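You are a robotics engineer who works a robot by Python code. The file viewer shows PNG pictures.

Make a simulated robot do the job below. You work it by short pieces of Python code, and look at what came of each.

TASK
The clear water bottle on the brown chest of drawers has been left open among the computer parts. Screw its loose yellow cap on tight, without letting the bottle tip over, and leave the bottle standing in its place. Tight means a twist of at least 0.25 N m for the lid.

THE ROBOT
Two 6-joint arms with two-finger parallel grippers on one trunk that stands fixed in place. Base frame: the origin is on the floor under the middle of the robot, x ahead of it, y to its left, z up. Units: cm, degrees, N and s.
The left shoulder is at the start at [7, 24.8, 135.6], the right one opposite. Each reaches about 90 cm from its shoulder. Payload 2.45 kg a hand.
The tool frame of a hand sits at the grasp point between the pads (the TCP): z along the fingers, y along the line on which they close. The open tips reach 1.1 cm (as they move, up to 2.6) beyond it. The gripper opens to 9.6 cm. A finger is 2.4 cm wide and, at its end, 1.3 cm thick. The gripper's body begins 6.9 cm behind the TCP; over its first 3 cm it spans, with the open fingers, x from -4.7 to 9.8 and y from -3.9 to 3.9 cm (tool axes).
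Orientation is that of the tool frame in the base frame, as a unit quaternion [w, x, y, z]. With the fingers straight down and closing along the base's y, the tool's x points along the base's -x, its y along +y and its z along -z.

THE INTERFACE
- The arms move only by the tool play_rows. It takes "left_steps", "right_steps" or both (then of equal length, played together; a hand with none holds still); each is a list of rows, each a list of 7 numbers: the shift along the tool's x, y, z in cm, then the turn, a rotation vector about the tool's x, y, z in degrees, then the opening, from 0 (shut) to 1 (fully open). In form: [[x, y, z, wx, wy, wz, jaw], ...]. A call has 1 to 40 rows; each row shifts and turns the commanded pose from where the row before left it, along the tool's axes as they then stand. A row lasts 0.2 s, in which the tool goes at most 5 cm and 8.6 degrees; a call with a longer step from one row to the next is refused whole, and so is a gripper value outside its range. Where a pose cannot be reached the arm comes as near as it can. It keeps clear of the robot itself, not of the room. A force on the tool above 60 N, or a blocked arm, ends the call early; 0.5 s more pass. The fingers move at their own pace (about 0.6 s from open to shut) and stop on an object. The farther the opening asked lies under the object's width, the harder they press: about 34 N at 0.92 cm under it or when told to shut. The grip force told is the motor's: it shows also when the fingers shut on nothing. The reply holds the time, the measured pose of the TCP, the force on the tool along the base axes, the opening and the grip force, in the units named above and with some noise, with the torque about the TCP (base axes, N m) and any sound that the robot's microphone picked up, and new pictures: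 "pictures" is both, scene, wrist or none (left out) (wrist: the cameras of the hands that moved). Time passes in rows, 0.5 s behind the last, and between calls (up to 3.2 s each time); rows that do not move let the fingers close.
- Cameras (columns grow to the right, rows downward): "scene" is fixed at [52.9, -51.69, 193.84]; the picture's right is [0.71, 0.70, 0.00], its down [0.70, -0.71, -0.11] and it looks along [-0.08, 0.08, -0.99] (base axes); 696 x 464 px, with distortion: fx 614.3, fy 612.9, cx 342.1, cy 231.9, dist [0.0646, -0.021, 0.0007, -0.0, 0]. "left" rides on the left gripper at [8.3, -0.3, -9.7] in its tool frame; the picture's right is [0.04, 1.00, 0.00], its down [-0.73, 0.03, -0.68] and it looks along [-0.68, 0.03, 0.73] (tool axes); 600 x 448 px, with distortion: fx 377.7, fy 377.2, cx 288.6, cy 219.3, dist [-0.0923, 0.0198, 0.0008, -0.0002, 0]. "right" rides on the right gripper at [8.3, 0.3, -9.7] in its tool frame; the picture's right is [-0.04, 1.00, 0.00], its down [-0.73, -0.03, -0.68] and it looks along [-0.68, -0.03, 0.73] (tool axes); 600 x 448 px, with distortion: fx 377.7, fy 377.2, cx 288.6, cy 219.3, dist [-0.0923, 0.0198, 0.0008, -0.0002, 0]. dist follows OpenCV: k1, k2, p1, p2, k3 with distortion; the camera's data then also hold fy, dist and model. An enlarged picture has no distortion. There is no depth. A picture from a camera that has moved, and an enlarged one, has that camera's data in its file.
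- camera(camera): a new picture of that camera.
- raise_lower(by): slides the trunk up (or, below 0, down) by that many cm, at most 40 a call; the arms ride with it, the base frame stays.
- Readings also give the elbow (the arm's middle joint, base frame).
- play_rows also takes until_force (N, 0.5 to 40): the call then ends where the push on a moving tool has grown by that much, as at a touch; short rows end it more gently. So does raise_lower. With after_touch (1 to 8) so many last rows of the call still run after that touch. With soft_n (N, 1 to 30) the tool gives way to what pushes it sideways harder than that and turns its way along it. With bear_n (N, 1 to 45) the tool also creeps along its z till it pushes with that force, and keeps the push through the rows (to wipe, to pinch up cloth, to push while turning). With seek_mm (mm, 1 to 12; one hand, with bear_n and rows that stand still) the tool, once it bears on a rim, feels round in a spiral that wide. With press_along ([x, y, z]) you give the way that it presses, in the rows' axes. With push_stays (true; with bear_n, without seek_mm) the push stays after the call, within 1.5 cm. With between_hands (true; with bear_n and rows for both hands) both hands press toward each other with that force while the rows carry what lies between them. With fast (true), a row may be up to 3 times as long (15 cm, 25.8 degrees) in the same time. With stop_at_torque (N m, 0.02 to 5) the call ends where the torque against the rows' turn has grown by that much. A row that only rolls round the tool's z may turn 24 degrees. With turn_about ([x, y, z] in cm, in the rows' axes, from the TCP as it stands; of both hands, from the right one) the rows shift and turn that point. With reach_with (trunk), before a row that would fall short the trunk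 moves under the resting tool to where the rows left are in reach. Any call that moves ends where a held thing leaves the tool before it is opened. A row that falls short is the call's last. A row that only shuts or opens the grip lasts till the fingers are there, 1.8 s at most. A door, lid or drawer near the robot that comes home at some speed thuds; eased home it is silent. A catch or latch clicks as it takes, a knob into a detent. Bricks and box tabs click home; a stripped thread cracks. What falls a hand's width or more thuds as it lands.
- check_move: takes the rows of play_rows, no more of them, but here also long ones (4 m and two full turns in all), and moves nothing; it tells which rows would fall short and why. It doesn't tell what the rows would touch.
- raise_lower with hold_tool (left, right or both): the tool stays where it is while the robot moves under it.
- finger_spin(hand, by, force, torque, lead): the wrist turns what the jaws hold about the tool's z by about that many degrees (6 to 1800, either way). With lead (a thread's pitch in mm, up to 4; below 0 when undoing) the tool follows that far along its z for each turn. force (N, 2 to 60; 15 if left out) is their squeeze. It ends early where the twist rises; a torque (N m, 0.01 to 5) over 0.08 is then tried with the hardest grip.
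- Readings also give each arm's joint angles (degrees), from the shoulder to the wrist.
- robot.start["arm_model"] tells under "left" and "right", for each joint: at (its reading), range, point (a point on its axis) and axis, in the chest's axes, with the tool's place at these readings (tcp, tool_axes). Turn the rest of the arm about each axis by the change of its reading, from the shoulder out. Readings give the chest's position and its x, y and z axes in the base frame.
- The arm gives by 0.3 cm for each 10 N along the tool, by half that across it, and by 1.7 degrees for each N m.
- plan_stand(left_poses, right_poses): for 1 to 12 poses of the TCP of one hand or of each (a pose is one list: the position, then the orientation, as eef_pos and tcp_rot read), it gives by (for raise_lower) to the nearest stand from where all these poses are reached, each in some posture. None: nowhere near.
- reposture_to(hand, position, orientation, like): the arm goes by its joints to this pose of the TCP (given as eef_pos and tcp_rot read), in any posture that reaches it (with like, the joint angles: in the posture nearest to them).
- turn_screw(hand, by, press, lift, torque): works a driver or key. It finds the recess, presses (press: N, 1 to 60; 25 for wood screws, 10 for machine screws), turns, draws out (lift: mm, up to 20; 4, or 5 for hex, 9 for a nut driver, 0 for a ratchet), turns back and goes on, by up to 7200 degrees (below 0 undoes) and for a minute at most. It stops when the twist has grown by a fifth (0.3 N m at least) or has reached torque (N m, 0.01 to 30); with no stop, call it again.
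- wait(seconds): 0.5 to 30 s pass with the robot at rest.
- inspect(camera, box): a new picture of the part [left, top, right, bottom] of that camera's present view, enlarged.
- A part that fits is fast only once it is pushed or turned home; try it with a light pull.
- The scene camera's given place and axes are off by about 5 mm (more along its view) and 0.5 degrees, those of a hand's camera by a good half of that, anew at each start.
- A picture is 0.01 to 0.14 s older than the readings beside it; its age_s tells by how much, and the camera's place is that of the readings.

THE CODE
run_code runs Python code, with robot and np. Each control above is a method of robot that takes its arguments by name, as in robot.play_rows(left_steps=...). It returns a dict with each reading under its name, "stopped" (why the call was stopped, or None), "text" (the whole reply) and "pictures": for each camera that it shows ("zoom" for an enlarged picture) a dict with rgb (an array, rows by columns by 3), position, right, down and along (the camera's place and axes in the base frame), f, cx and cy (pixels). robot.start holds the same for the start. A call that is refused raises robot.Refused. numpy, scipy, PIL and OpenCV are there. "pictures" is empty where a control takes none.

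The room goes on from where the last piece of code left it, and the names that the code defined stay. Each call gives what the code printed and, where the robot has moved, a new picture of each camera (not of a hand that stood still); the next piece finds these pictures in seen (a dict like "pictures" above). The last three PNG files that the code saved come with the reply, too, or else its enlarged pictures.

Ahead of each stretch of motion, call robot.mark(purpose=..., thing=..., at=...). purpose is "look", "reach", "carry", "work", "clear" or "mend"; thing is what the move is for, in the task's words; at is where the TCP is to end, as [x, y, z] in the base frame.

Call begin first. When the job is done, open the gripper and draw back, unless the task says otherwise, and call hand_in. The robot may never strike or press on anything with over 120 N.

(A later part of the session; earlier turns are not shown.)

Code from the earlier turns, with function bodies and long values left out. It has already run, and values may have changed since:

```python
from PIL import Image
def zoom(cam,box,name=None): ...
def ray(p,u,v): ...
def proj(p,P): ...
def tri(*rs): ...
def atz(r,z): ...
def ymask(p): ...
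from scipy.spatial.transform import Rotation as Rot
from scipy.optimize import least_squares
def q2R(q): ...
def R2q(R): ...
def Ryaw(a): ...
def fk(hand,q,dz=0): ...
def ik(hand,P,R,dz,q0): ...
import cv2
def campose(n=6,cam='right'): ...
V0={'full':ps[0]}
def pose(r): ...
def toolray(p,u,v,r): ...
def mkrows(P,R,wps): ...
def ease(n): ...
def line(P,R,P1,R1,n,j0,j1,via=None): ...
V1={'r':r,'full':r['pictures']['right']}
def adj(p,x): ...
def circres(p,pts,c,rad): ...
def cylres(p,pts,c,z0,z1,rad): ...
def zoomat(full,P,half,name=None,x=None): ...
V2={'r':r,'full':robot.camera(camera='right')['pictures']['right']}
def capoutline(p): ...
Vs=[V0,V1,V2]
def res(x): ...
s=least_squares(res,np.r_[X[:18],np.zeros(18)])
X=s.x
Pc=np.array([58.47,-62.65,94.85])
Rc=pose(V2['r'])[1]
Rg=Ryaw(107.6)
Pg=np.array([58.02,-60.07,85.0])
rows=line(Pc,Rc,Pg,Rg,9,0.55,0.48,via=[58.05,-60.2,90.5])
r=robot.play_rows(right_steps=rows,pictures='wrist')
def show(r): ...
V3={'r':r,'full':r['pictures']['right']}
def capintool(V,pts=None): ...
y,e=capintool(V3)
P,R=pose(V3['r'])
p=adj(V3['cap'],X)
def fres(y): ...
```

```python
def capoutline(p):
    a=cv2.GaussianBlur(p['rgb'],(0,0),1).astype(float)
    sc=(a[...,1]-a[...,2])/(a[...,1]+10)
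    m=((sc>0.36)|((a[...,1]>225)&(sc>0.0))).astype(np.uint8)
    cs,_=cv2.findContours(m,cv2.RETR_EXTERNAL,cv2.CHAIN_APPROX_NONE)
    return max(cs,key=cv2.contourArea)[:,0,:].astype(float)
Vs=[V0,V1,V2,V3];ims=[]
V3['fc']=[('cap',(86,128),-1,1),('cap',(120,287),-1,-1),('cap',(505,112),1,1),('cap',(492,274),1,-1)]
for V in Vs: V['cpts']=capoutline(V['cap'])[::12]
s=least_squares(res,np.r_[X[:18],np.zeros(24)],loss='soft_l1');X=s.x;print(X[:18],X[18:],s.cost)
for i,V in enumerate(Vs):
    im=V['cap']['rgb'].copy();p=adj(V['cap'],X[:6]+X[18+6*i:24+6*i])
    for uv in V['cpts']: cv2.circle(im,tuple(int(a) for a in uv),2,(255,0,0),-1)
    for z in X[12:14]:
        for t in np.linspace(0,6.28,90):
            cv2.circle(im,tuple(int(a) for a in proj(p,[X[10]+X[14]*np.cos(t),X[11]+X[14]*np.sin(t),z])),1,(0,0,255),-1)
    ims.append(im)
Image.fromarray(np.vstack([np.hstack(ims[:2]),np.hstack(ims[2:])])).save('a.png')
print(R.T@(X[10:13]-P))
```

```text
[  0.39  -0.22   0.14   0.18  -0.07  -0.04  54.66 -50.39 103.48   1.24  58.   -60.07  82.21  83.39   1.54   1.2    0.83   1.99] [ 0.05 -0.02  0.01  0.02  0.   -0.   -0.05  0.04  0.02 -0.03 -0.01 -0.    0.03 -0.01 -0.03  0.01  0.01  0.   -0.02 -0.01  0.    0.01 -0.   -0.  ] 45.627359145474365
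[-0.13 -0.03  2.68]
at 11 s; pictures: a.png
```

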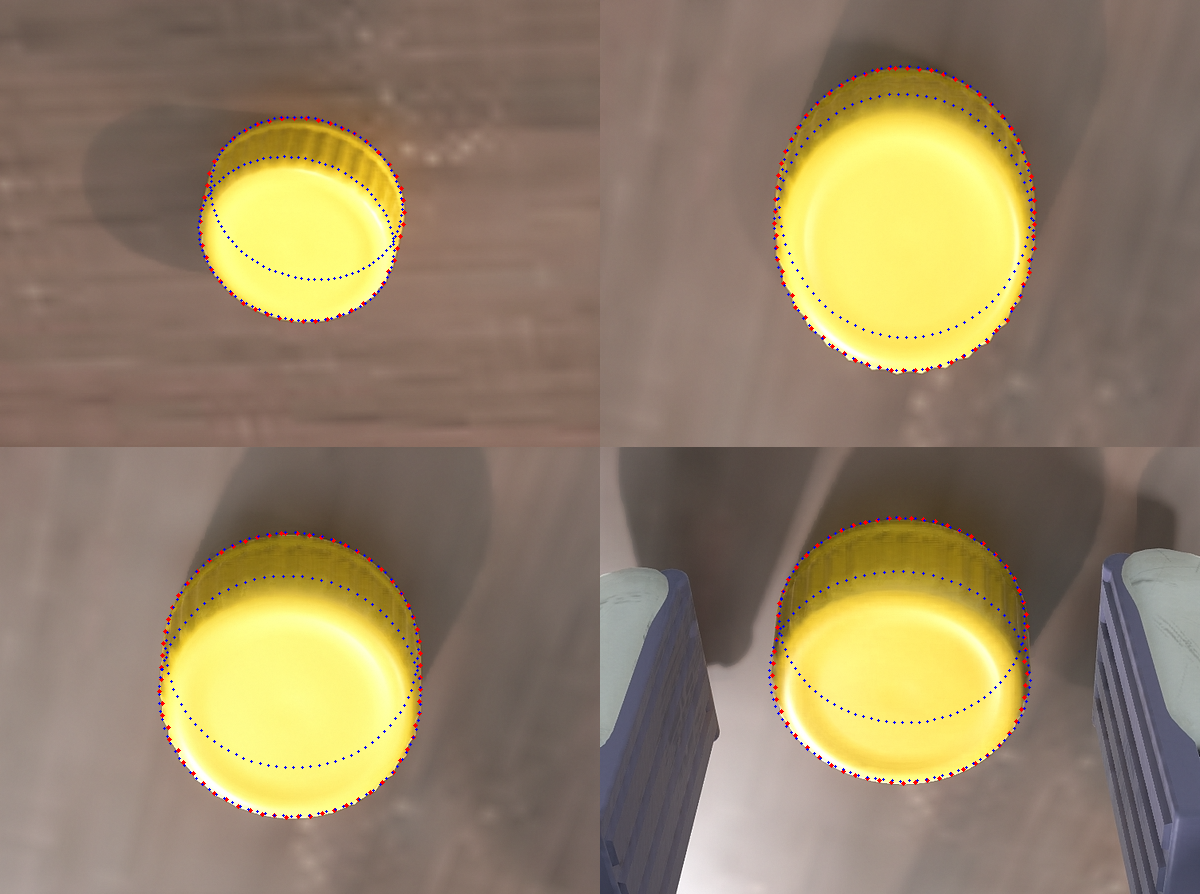

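```python
r=robot.play_rows(right_steps=[[-0.08,0,0,0,0,0,0.38],[0,0,0,0,0,0,0]],pictures='wrist');show(r)
V4={'r':r,'full':r['pictures']['right']}
V4['cap']=zoom('right',[185,110,375,250],'b.png')
for y in (108,130,140,145):
    print(y,ik('right',np.array([54.66,-50.39,106]),Ryaw(y),-16,r['right_joint angles']))
```

```text
None
time_s: 11.5
right_eef_pos: [57.93, -60.03, 84.79]
right_tcp_rot: [-0.003, 0.808, -0.589, 0.001]
right_force: [0.3, -0.5, 0.2]
right_torque: [-0.01, -0.03, 0.01]
right_opening: 3.14
right_finger_force: 33.3
right_joint angles: [107.2, 38.5, 0.0, 58.7, -14.4, -45.4, -134.9]
right_elbow: [36.04, -48.01, 125.77]
right joints allow a turn about the tool's z of: [300.0, -30.0]
trunk travel left (down, up): [-68.0, 16.0]
chest position: [0.61, -0.25, 119.64]
108 (array([ 143.25,   36.79,    0.  ,   86.21,  -35.23,  -56.31, -110.72]), np.float64(3.7319937792356327e-14))
130 (array([ 143.25,   36.79,    0.  ,   86.21,  -35.23,  -56.31, -132.72]), np.float64(4.0020049242070394e-14))
140 (array([ 143.25,   36.79,    0.  ,   86.22,  -35.23,  -56.31, -142.71]), np.float64(3.3187192961643654e-14))
145 (array([ 143.25,   36.79,    0.  ,   86.22,  -35.23,  -56.31, -147.71]), np.float64(2.2998885517623123e-14))
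at 12 s; pictures: scene, right, b.png
```

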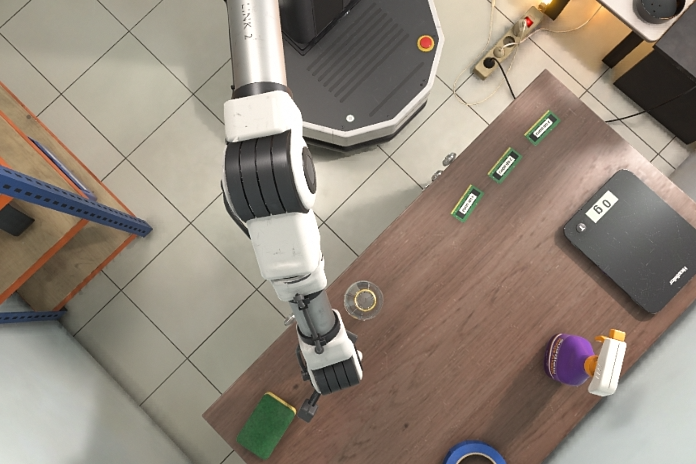

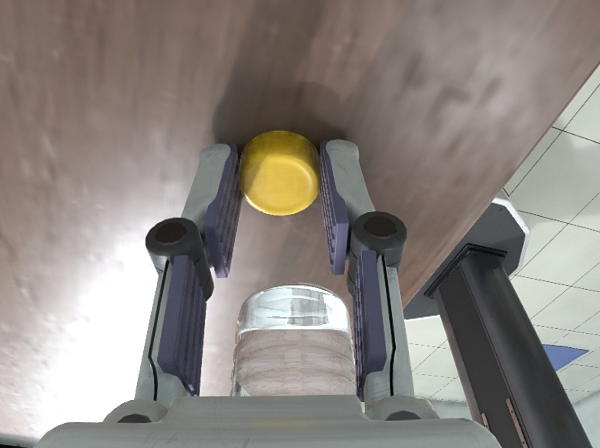

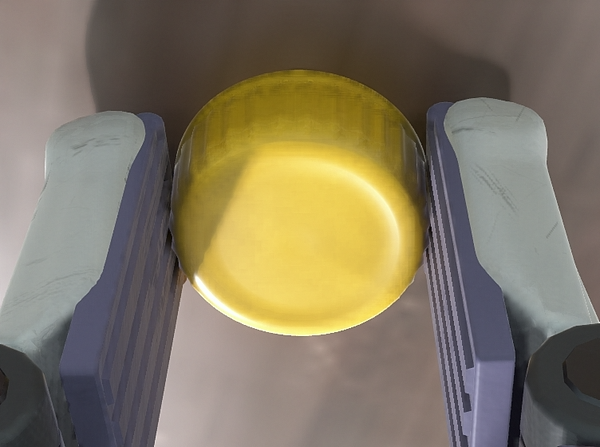

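```python
Pc=np.array([57.95,-60.08,84.85]);Rc=Rot.from_matrix([pose(V3['r'])[1],pose(V4['r'])[1]]).mean().as_matrix()
B=[Pc,np.array([58,-60.4,106]),np.array([58,-60.4,112]),np.array([54.66,-50.39,110.5])]
R1=Ryaw(158);rv=Rot.from_matrix(Rc.T@R1).as_rotvec();w=[]
n=20
for t in ease(n):
    p=(1-t)**3*B[0]+3*t*(1-t)**2*B[1]+3*t*t*(1-t)*B[2]+t**3*B[3]
    a=np.clip((t-0.15)/0.85,0,1)
    w.append((p,Rc@Rot.from_rotvec(rv*a).as_matrix(),0))
    d=np.linalg.norm(p[:2]-X[6:8])
    assert d>8.0 or p[2]>108,(p,d)
rows=mkrows(Pc,Rc,w);print(np.abs(rows).max(0))
ck=robot.check_move(right_steps=rows)['text'];print(ck)
assert 'every row' in ck
robot.mark(purpose='carry',thing='yellow cap',at=[54.66,-50.39,105.6])
r=robot.play_rows(right_steps=rows,pictures='wrist');show(r)
V5={'r':r,'full':r['pictures']['right']}
V5['held']=zoom('right',[185,110,375,250],'b.png')
V5['mouth']=zoomat(V5['full'],X[6:9]-[0,0,0.6],52,'a.png')
```

```text
[1.   0.81 2.83 0.03 0.02 4.42 0.  ]
every row is in reach
None
time_s: 15.9
right_eef_pos: [54.75, -50.2, 110.54]
right_tcp_rot: [0.001, 0.982, -0.187, -0.001]
right_force: [-0.5, 0.0, 0.1]
right_torque: [-0.03, -0.02, 0.01]
right_opening: 3.14
right_finger_force: 34.0
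right_joint angles: [148.1, 35.8, 0.0, 85.4, -34.3, -61.8, -161.4]
right_elbow: [25.74, -46.54, 143.93]
right joints allow a turn about the tool's z of: [330.0, -10.0]
trunk travel left (down, up): [-68.0, 16.0]
chest position: [0.56, -0.21, 119.64]
at 16 s; pictures: scene, right, b.png, a.png
```

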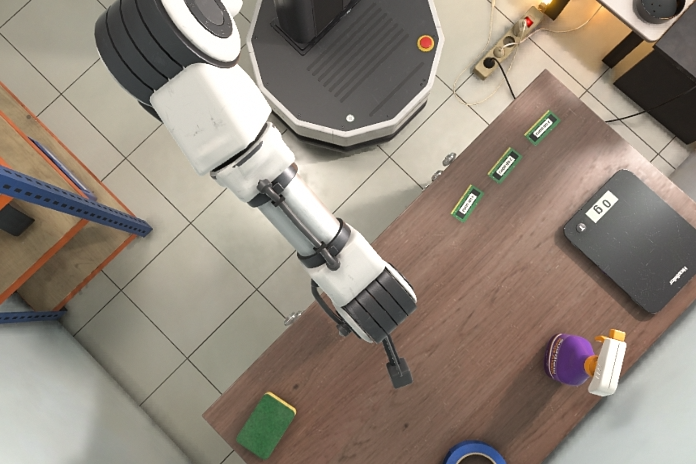

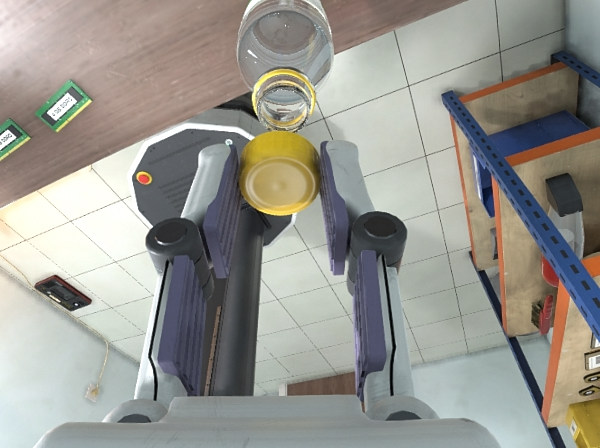

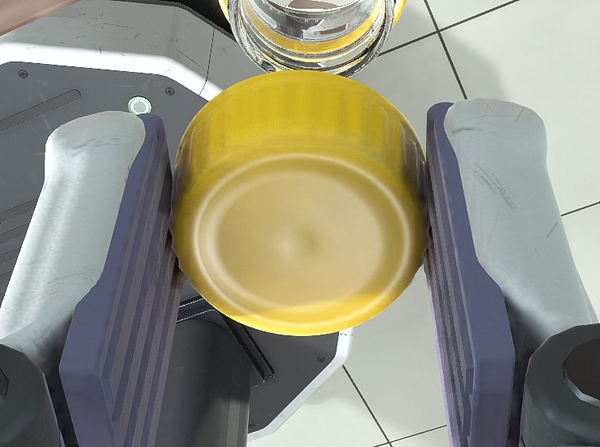

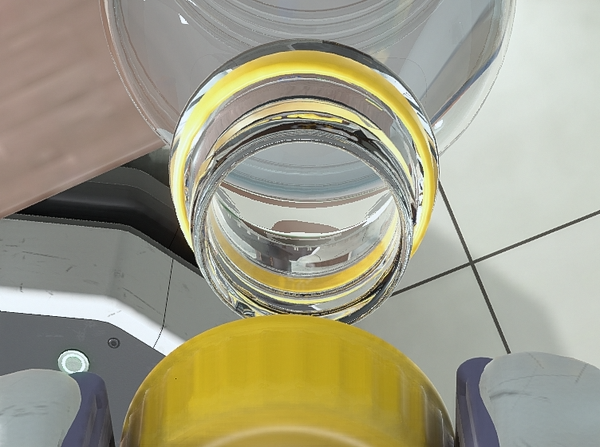

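```python
V5['mpts']=[(192,237),(412,232),(302,139),(225,168),(381,167),(220,298),(385,297)]
Vs=[V0,V1,V2,V3,V5]
Xold=X.copy()
s=least_squares(res,np.r_[X[:42],np.zeros(6)],loss='soft_l1');X=s.x;print(X[:18],X[18:],s.cost)
ims=[]
for i,V in enumerate(Vs):
    if 'mpts' not in V: continue
    im=cv2.resize(V['mouth']['rgb'],None,fx=1.5,fy=1.5);p=adj(V['mouth'],X[:6]+X[18+6*i:24+6*i])
    for dz,rad,col in((0,X[9],(255,0,0)),(-1.3,1.55,(0,0,255)),(-1.7,1.65,(0,255,0))):
        for t in np.linspace(0,6.28,60):
            cv2.circle(im,tuple(int(round(1.5*a)) for a in proj(p,[X[6]+rad*np.cos(t),X[7]+rad*np.sin(t),X[8]+dz])),1,col,-1)
    ims.append(im[:620,170:730])
Image.fromarray(np.hstack(ims)).save('a.png')
# cap in camera frame from V4 (still on the table)
V4['cpts']=capoutline(V4['cap'])[::12]
p4=adj(V4['cap'],X[:6]+X[36:42]*0)
s4=least_squares(lambda y:cylres(p4,V4['cpts'],y[:2],y[2],y[2]+X[13]-X[12],X[14]),X[10:13],loss='soft_l1',f_scale=0.02);print('cap V4',s4.x)
def C(p): return np.c_[p['right'],p['down'],p['along']]
p3=adj(V3['cap'],X[:6]+X[36:42]);p5=adj(V5['mouth'],X[:6]+X[42:48])
P5,R5=pose(V5['r'])
for p,c in((p3,X[10:13]),(p4,s4.x),(p4,X[10:13])):
    cc=C(p).T@(c-p['position']);cw=p5['position']+C(p5)@cc
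    print('cap now',cw,'tool',R5.T@(cw-P5),'to mouth (tool)',R5.T@(X[6:9]-cw))
print('cap axis',C(p5)@C(p4).T@[0,0,1]*57.3,C(p5)@C(p3).T@[0,0,1]*57.3,'tool z',-R5[:,2]*57.3, R5.T@(V5['full']['position']-P5))
```

```text
[  0.36  -0.2    0.19   0.2   -0.05  -0.01  54.69 -50.39 103.45   1.24  58.01 -60.06  82.21  83.38   1.53   1.19   0.82   1.99] [ 0.07 -0.02  0.02  0.02  0.    0.   -0.06  0.02  0.04 -0.03 -0.01 -0.    0.03 -0.02 -0.03  0.01  0.01  0.   -0.01 -0.02 -0.01  0.01 -0.   -0.
 -0.01  0.04 -0.   -0.01 -0.   -0.  ] 50.681323710715375
cap V4 [ 57.92 -60.01  82.02]
cap now [ 54.72 -50.31 107.83] tool [0.02 0.11 2.71] to mouth (tool) [0.01 0.07 4.37]
cap now [ 54.72 -50.3  107.77] tool [0.02 0.1  2.77] to mouth (tool) [0.01 0.09 4.32]
cap now [ 54.82 -50.27 107.96] tool [0.09 0.03 2.58] to mouth (tool) [-0.07  0.15  4.51]
cap axis [ 0.18  0.23 57.3 ] [ 0.44  0.29 57.29] tool z [ 0.13  0.09 57.3 ] [ 8.48  0.45 -9.8 ]
at 16 s; pictures: a.png
```

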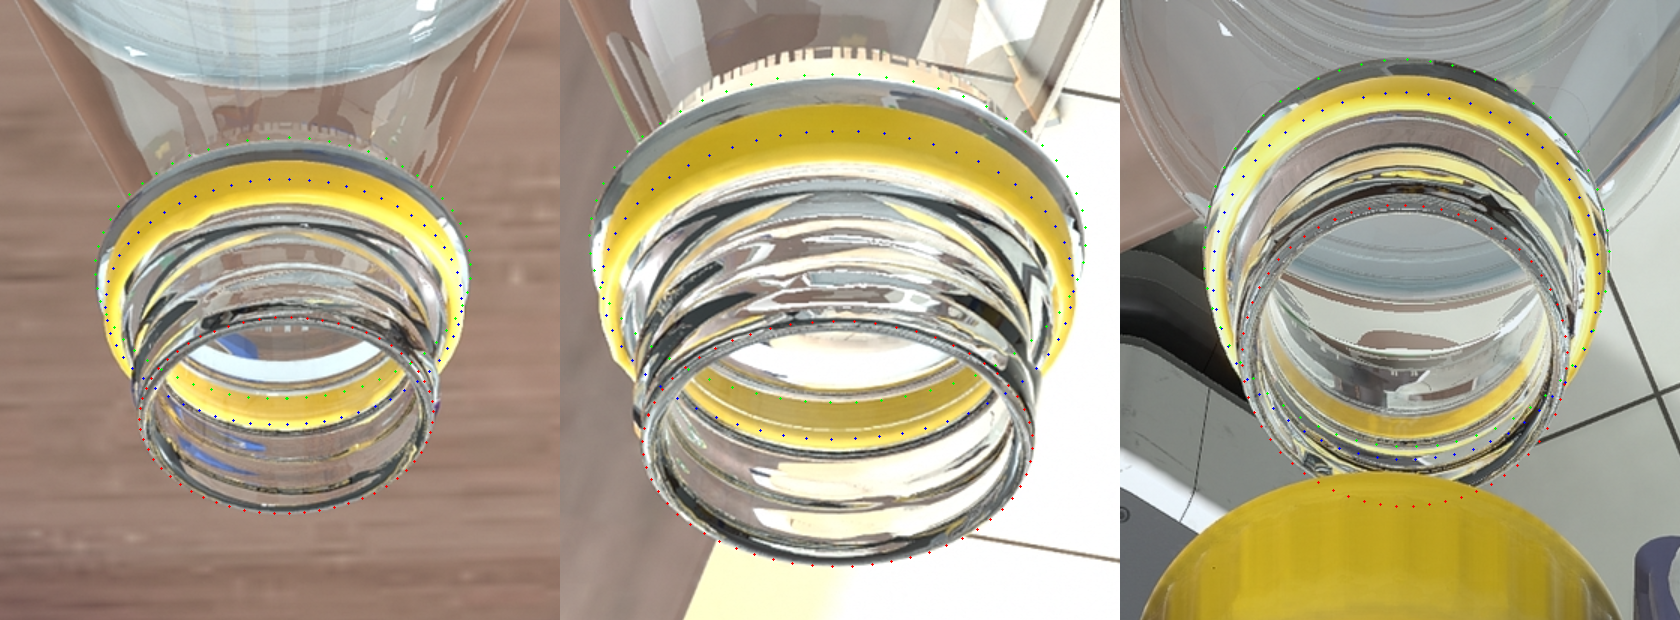

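```python
sd=np.diff(np.r_[0,ease(6)])
tilt=R5.T@np.cross(np.radians([0.25,0.22,57.3]),[0,0,1]);tilt=np.degrees(tilt);print(tilt)
off=np.array([0.0,0.08,3.95])-np.cross(np.radians(tilt),[0,0,2.7])
rows=[[*(off*a),*(tilt*a),0] for a in sd]
r=robot.play_rows(right_steps=np.round(rows,4).tolist(),pictures='wrist');show(r)
V6={'r':r,'full':r['pictures']['right']}
V6['z']=zoom('right',[190,85,370,225])
def overlay(V,name,e=np.zeros(6)):
    p=adj(V['z'],X[:6]+e);im=cv2.resize(V['z']['rgb'],None,fx=1.5,fy=1.5)
    for dz,rad,col in((0,X[9],(255,0,0)),(-1.3,1.55,(0,0,255)),(-1.7,1.65,(0,255,0))):
        for t in np.linspace(0,6.28,60):
            cv2.circle(im,tuple(int(round(1.5*a)) for a in proj(p,[X[6]+rad*np.cos(t),X[7]+rad*np.sin(t),X[8]+dz])),1,col,-1)
    Image.fromarray(im).save(name)
    cw=p['position']+C(p)@CC;P,R=pose(V['r']);print('cap',cw,'to mouth',R.T@(X[6:9]-cw))
CC=C(p3).T@(X[10:13]-p3['position'])
overlay(V6,'a.png')
```

```text
[ 0.3   0.15 -0.  ]
None
time_s: 17.4
right_eef_pos: [54.77, -50.45, 106.58]
right_tcp_rot: [-0.001, 0.982, -0.188, 0.003]
right_force: [0.0, -0.3, 0.0]
right_torque: [-0.04, 0.03, -0.01]
right_opening: 3.14
right_finger_force: 34.0
right_joint angles: [145.2, 37.3, 0.0, 87.8, -36.4, -56.3, -160.0]
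right_elbow: [26.59, -47.67, 142.34]
right joints allow a turn about the tool's z of: [330.0, -10.0]
trunk travel left (down, up): [-68.0, 16.0]
chest position: [0.56, -0.24, 119.64]
cap [ 54.64 -50.51 103.87] to mouth [ 0.   -0.12  0.42]
at 17 s; pictures: scene, right, a.png
```

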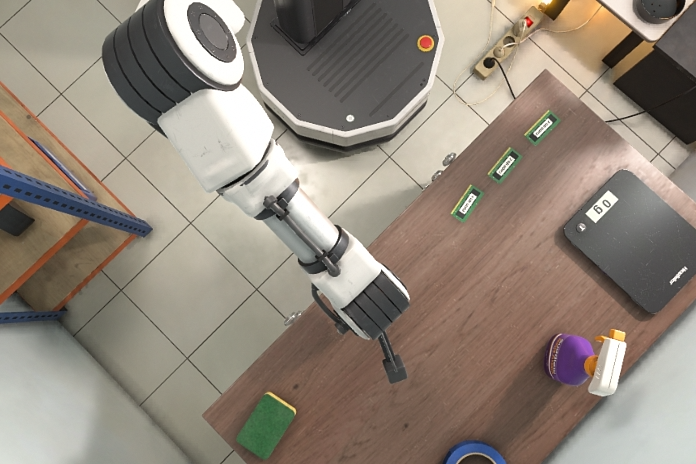

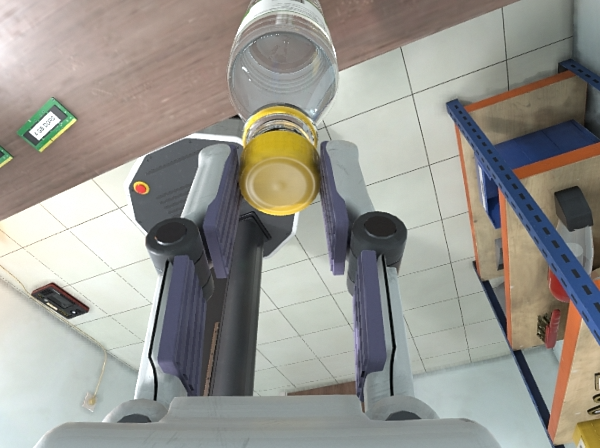

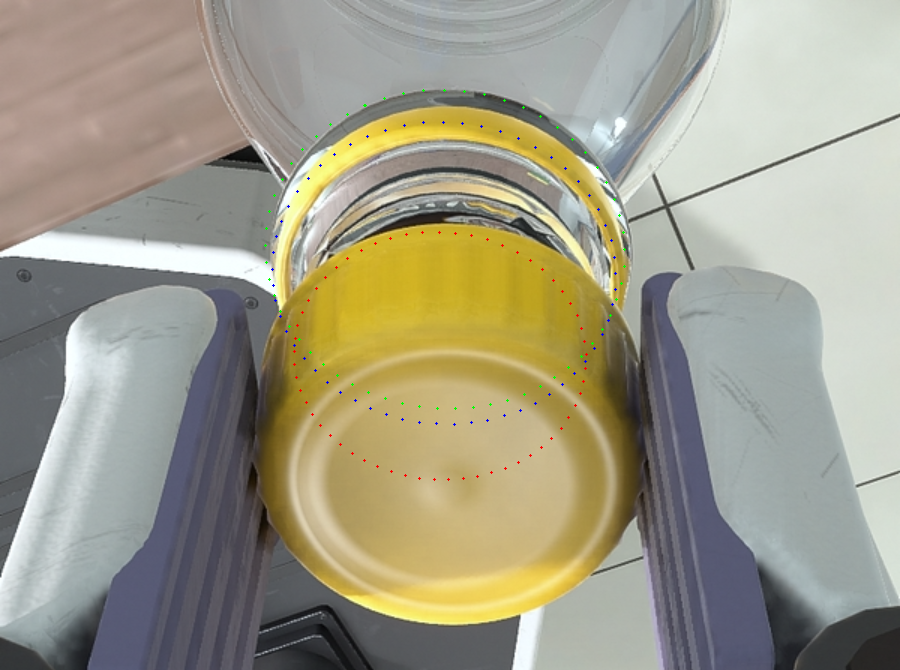

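```python
rows=[[0,-0.05,0.25,0,0,0,0]]+[[0,0,0.12,0,0,0,0]]*11
r=robot.play_rows(right_steps=rows,until_force=4,pictures='wrist');show(r)
V7={'r':r,'full':r['pictures']['right']}
V7['z']=zoom('right',[190,85,370,225]);overlay(V7,'a.png')
V7['label']=zoom('right',[210,0,360,110],'b.png')
```

```text
stopped in row 11 (right hand): the force on the tool changed by as much as was asked; the commanded pose now lies on the row's line, as far along as the tool got
time_s: 20.2
right_eef_pos: [54.81, -50.19, 105.47]
right_tcp_rot: [-0.003, 0.982, -0.187, 0.002]
right_force: [0.9, 1.0, 0.5]
right_torque: [0.13, -0.02, -0.02]
right_opening: 3.14
right_finger_force: 34.1
right_joint angles: [143.9, 37.4, 0.0, 87.8, -36.2, -55.0, -160.2]
right_elbow: [27.05, -47.69, 142.1]
right joints allow a turn about the tool's z of: [330.0, -10.0]
trunk travel left (down, up): [-68.1, 15.9]
chest position: [0.55, -0.22, 119.63]
stopped in row 11 (right hand): the force on the tool changed by as much as was asked; the commanded pose now lies on the row's line, as far along as the tool got
cap [ 54.73 -50.48 102.71] to mouth [-0.06 -0.07 -0.74]
at 20 s; pictures: scene, right, a.png, b.png
```

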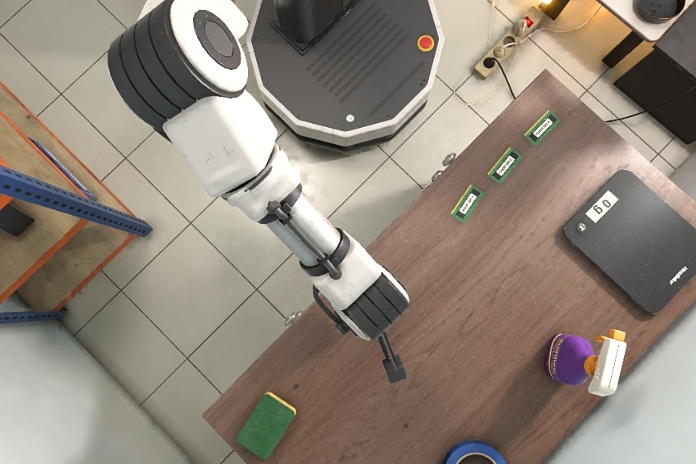

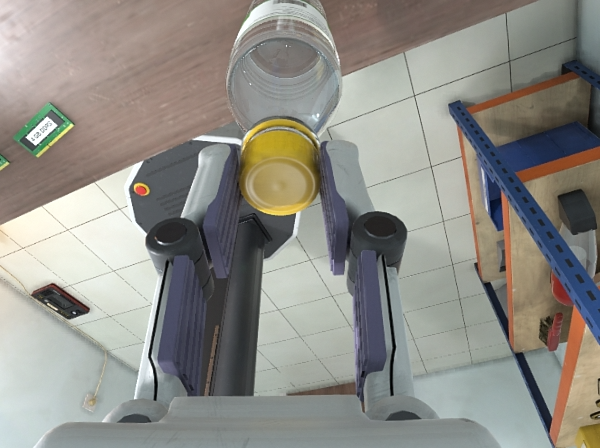

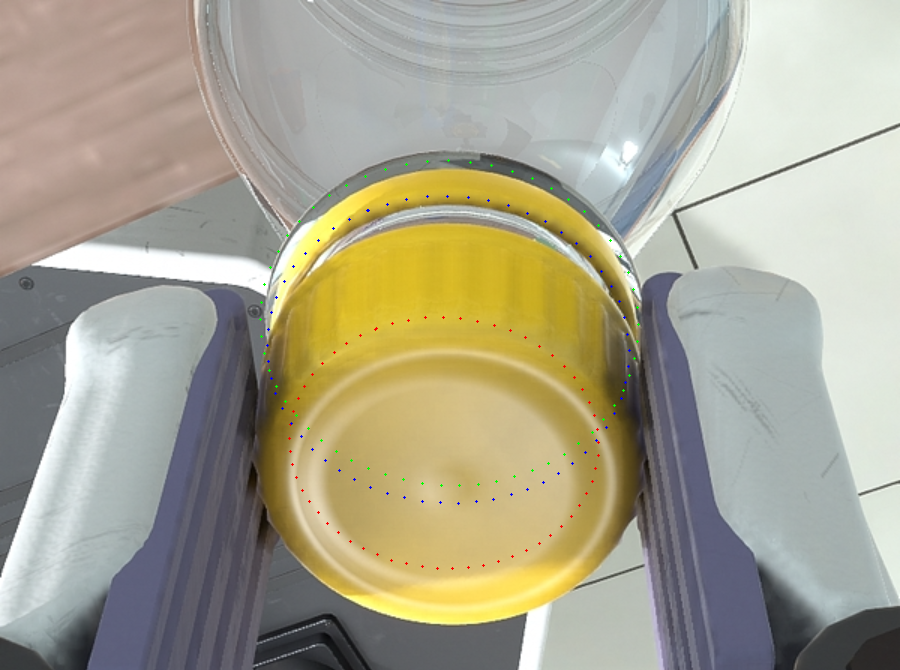

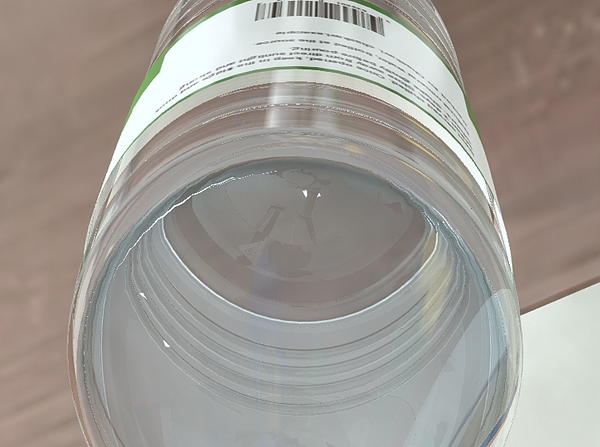

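```python
robot.mark(purpose='work',thing='yellow cap',at=[54.7,-50.4,105.1])
rows=[[0,0,0,0,0,a,0] for a in [0,0,6,12]+[14]*10]
r=robot.play_rows(right_steps=rows,bear_n=15,stop_at_torque=0.25,pictures='wrist');show(r)
V8={'r':r,'full':r['pictures']['right']}
V8['z']=zoom('right',[190,85,370,225]);overlay(V8,'a.png')
V8['label']=zoom('right',[210,0,360,110],'b.png')
```

```text
None
time_s: 23.4
right_eef_pos: [54.72, -50.32, 105.23]
right_tcp_rot: [0.003, -0.005, 1.0, -0.006]
right_force: [-0.2, -2.2, 13.0]
right_torque: [-0.33, 0.13, 0.02]
right_opening: 3.14
right_finger_force: 34.1
right_joint angles: [143.4, 37.1, 0.0, 88.0, -37.1, -54.5, -1.6]
right_elbow: [27.42, -47.5, 141.85]
right joints allow a turn about the tool's z of: [170.0, -170.0]
trunk travel left (down, up): [-68.1, 15.9]
chest position: [0.31, 0.04, 119.64]
cap [ 54.9  -50.37 102.38] to mouth [ 0.2  -0.03 -1.08]
at 23 s; pictures: scene, right, a.png, b.png
```

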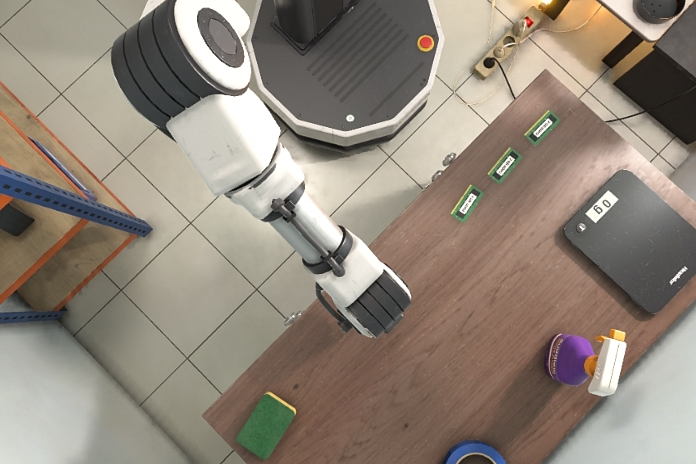

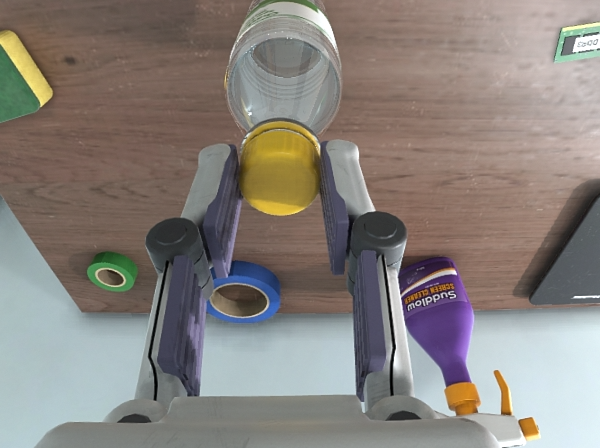

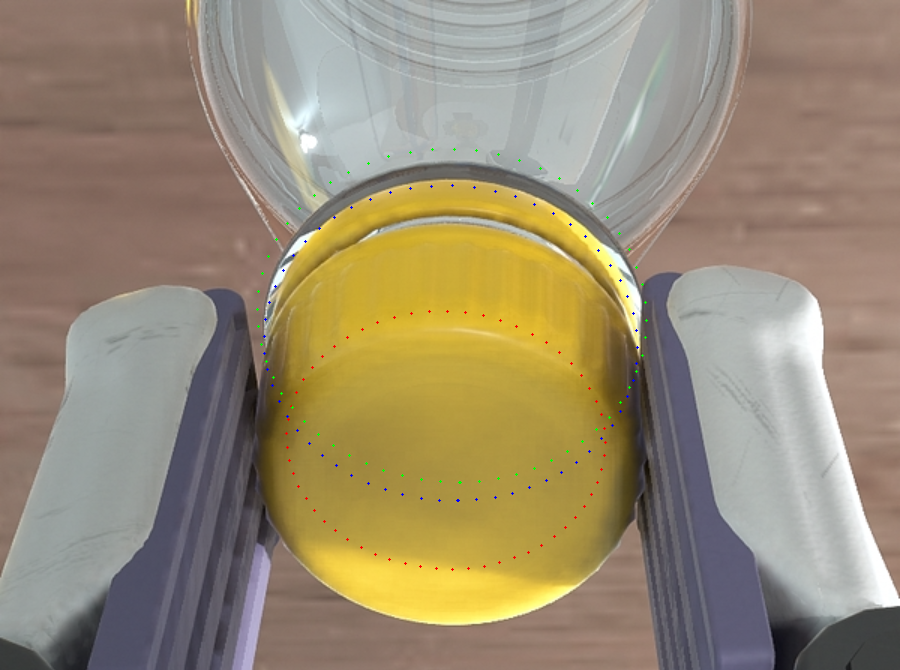

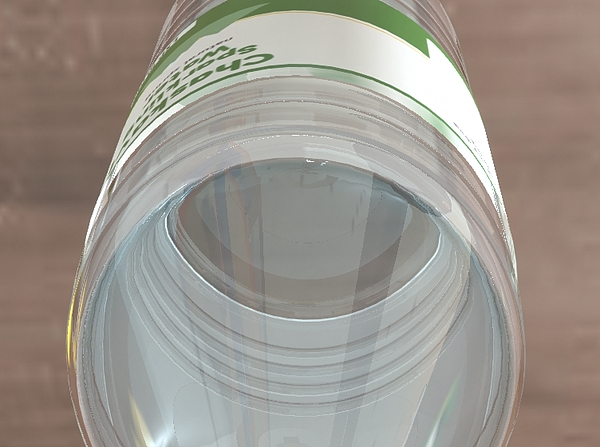

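```python
rows=[[0,-0.04,0,0,0,6,0],[0,-0.04,0,0,0,9,0]]+[[0,0,0,0,0,9,0]]*16
r=robot.play_rows(right_steps=rows,bear_n=22,stop_at_torque=0.2,pictures='wrist');show(r)
V9={'r':r,'full':r['pictures']['right']}
V9['z']=zoom('right',[190,85,370,225]);overlay(V9,'a.png')
V9['label']=zoom('right',[210,0,360,110],'b.png')
```

```text
stopped in row 15 (right hand): the torque grew by the amount asked; the commanded pose is now the measured one
time_s: 27.3
right_eef_pos: [54.86, -50.42, 105.18]
right_tcp_rot: [-0.002, 0.856, 0.516, -0.001]
right_force: [-1.7, 0.9, 4.2]
right_torque: [0.08, 0.11, 0.01]
right_opening: 3.14
right_finger_force: 33.9
right_joint angles: [143.2, 37.1, 0.0, 87.3, -35.9, -55.3, 115.7]
right_elbow: [27.35, -47.4, 141.66]
right joints allow a turn about the tool's z of: [50.0, -280.0]
trunk travel left (down, up): [-68.1, 15.9]
chest position: [0.58, -0.2, 119.46]
stopped in row 15 (right hand): the torque grew by the amount asked; the commanded pose is now the measured one
cap [ 54.87 -50.57 102.35] to mouth [ 0.08 -0.25 -1.1 ]
at 27 s; pictures: scene, right, a.png, b.png
```

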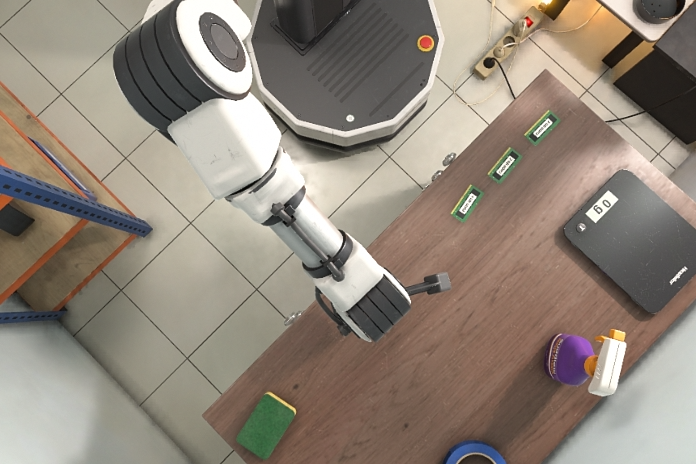

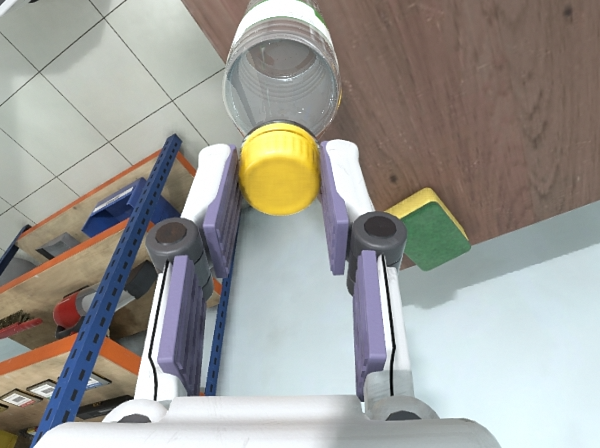

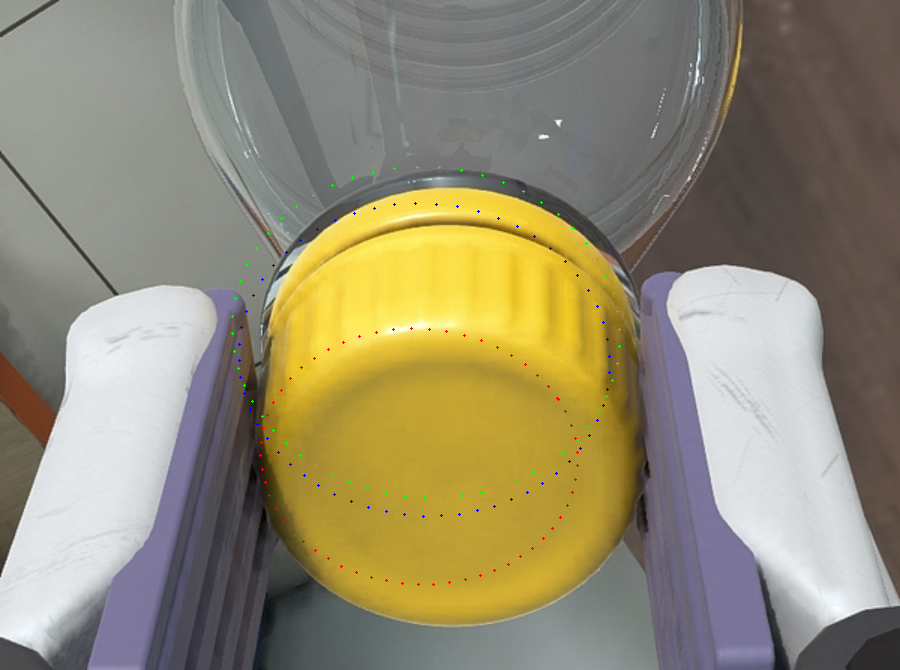

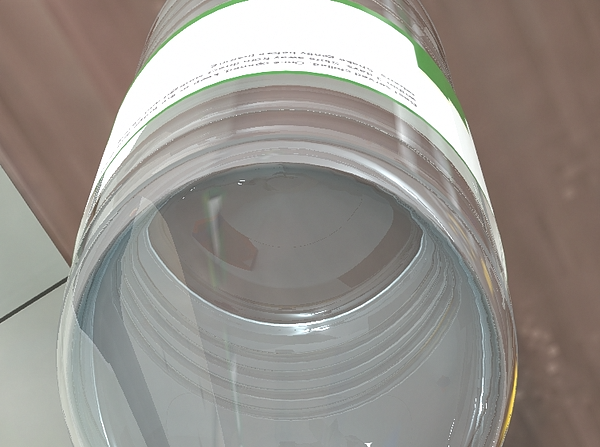

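```python
rows=[[0,0,0,0,0,0,0]]*3+[[0,0,0,0,0,1.5,0]]*12
r=robot.play_rows(right_steps=rows,bear_n=30,stop_at_torque=0.38,pictures='wrist');show(r)
V10={'r':r,'full':r['pictures']['right']}
V10['z']=zoom('right',[190,85,370,225]);overlay(V10,'a.png')
V10['label']=zoom('right',[210,0,360,110],'b.png')
```

```text
None
time_s: 32.7
right_eef_pos: [54.82, -50.16, 105.1]
right_tcp_rot: [0.005, 0.923, 0.385, 0.002]
right_force: [1.2, -1.5, 31.7]
right_torque: [0.0, 0.04, 0.25]
right_opening: 3.14
right_finger_force: 33.8
right_joint angles: [142.6, 36.9, 0.0, 87.2, -36.1, -54.2, 132.9]
right_elbow: [27.48, -47.52, 141.66]
right joints allow a turn about the tool's z of: [30.0, -300.0]
trunk travel left (down, up): [-68.1, 15.9]
chest position: [0.16, 0.17, 119.65]
cap [ 54.85 -50.47 102.46] to mouth [-0.06 -0.16 -0.99]
at 33 s; pictures: scene, right, a.png, b.png
```

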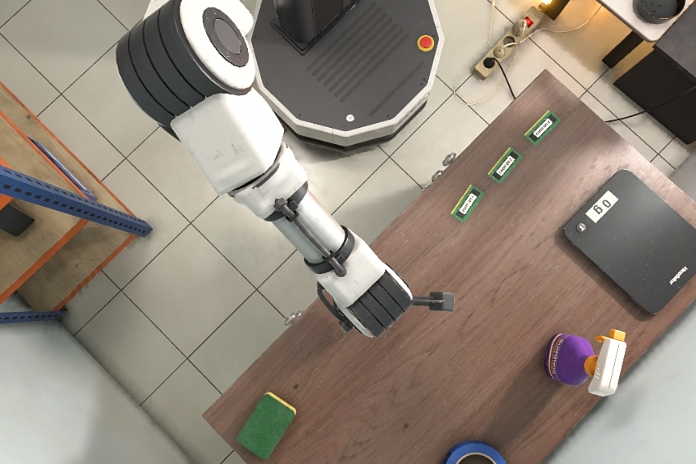

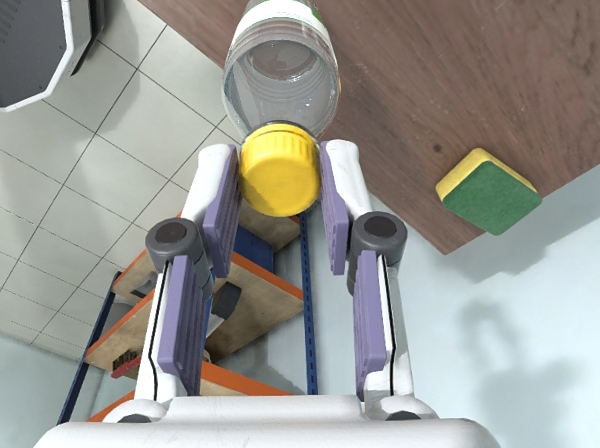

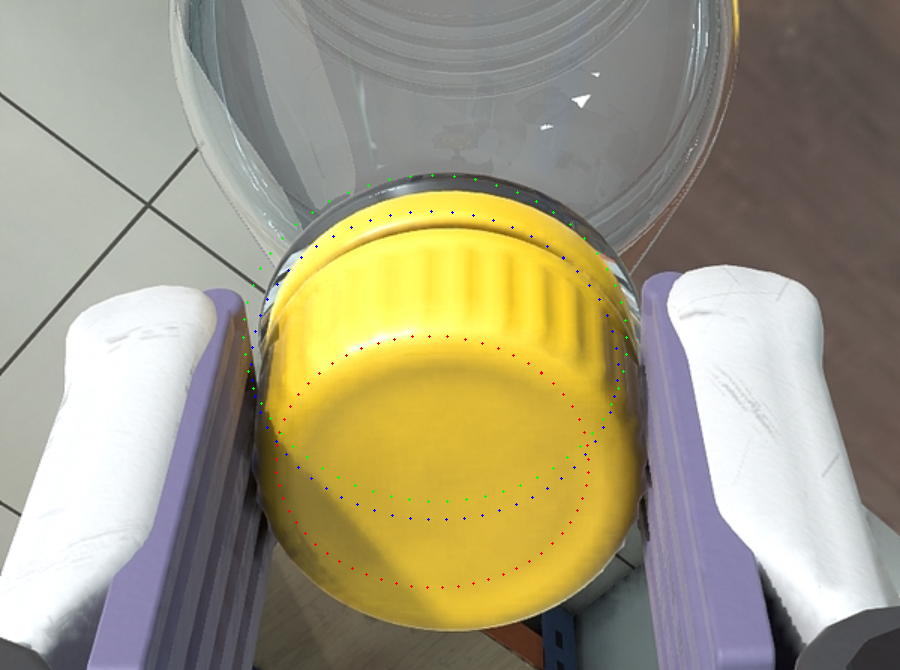

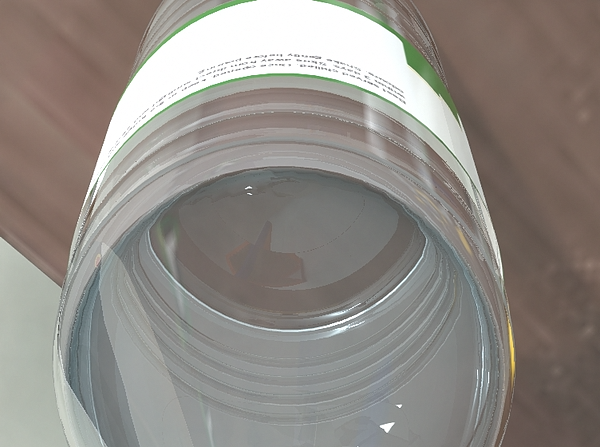

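```python
def unwrap(p,c=None,rad=3.25,z0=87,z1=97):
    p=adj(p,X);c=X[6:8] if c is None else c
    az=np.radians(np.arange(0,360,0.25));zz=np.arange(z1,z0,-0.06)
    A,Z=np.meshgrid(az,zz);Pw=np.stack([c[0]+rad*np.cos(A),c[1]+rad*np.sin(A),Z],-1)
    d=Pw-p['position'];u=p['cx']+p['f']*(d@p['right'])/(d@p['along']);v=p['cy']+p['f']*(d@p['down'])/(d@p['along'])
    im=cv2.remap(p['rgb'],u.astype('f4'),v.astype('f4'),cv2.INTER_LINEAR)
    im[(d[...,0]*np.cos(A)+d[...,1]*np.sin(A))>0]=0
    for a in range(0,360,30): cv2.line(im,(a*4,0),(a*4,12),(255,0,0));cv2.putText(im,str(a),(a*4+2,12),0,0.4,(255,80,80))
    return im
Image.fromarray(np.vstack([unwrap(V['label']) for V in(V0,V1,V7,V8,V9,V10)])).save('a.png')
```

```text
at 33 s; pictures: a.png
```

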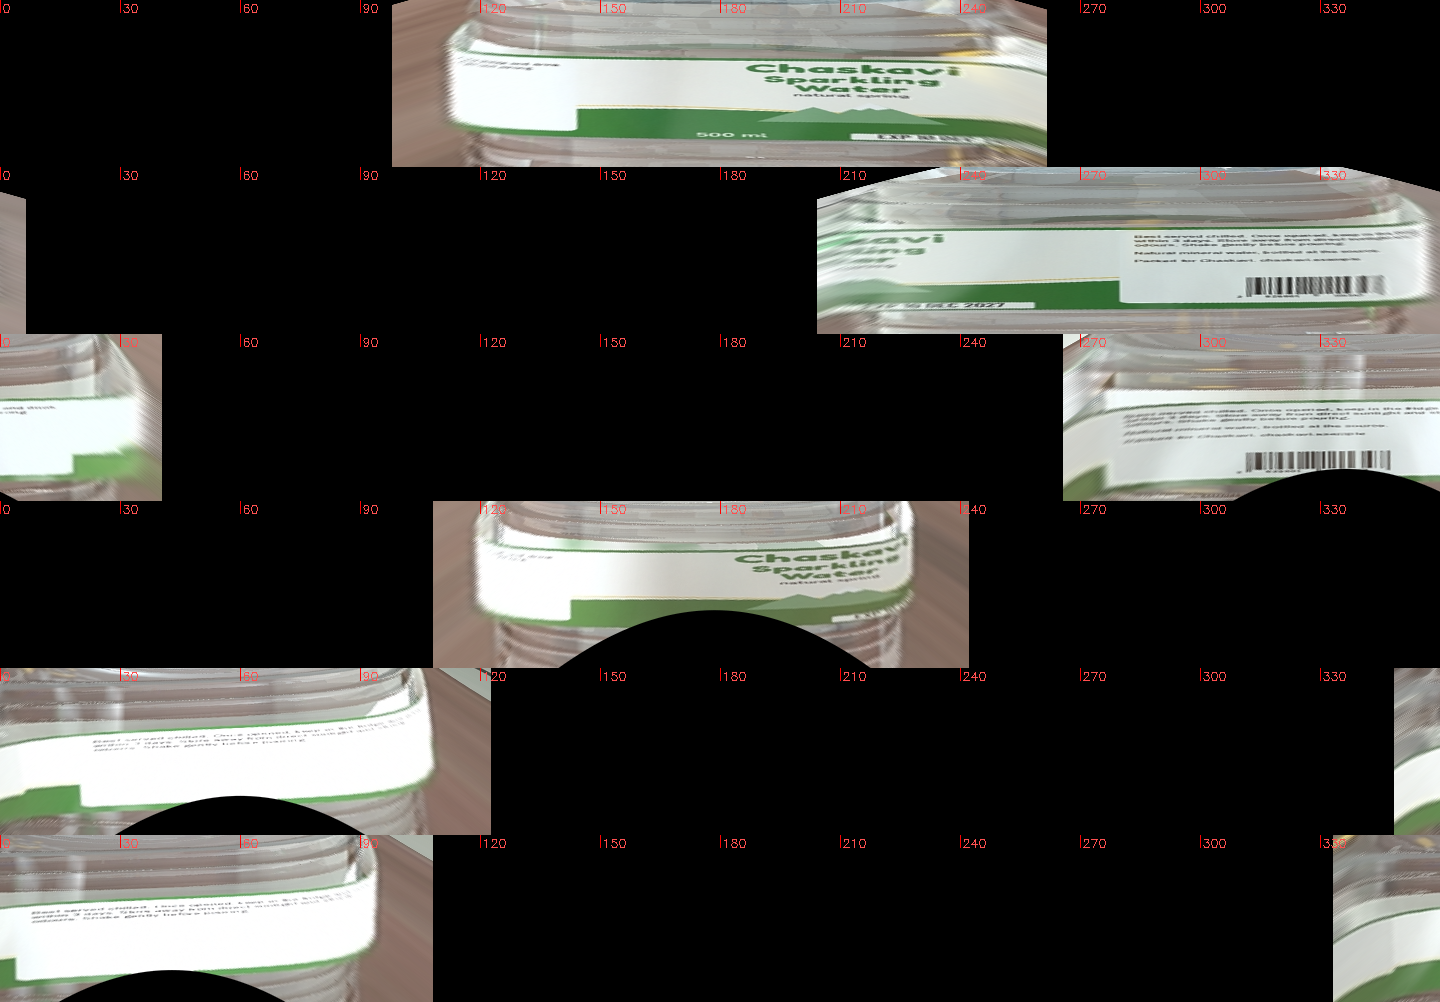

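```python
rows=[[0,0,0,0,0,0,0]]*2+[[0,0,0,0,0,1.25,0]]*4+[[0,0,0,0,0,0,0]]*3
r=robot.play_rows(right_steps=rows,bear_n=44,pictures='wrist');show(r)
V11={'r':r,'full':r['pictures']['right']}
V11['z']=zoom('right',[190,85,370,225]);overlay(V11,'a.png')
V11['label']=zoom('right',[210,0,360,110])
Image.fromarray(np.vstack([unwrap(V['label']) for V in(V9,V10,V11)])).save('b.png')
```

```text
None
time_s: 35.0
right_eef_pos: [54.99, -50.15, 103.22]
right_tcp_rot: [0.004, 0.941, 0.338, 0.005]
right_force: [0.9, -0.3, 32.0]
right_mean force: [0.61, 0.08, 31.07]
right_torque: [-0.02, 0.02, 0.02]
right_opening: 3.07
right_finger_force: 33.8
right_joint angles: [140.8, 37.3, 0.0, 87.7, -36.4, -51.9, 138.7]
right_elbow: [28.18, -47.71, 141.12]
right joints allow a turn about the tool's z of: [30.0, -310.0]
trunk travel left (down, up): [-68.1, 15.9]
chest position: [0.15, 0.16, 119.65]
cap [ 54.95 -50.48 100.62] to mouth [-0.13 -0.2  -2.83]
at 35 s; pictures: scene, right, a.png, b.png
```

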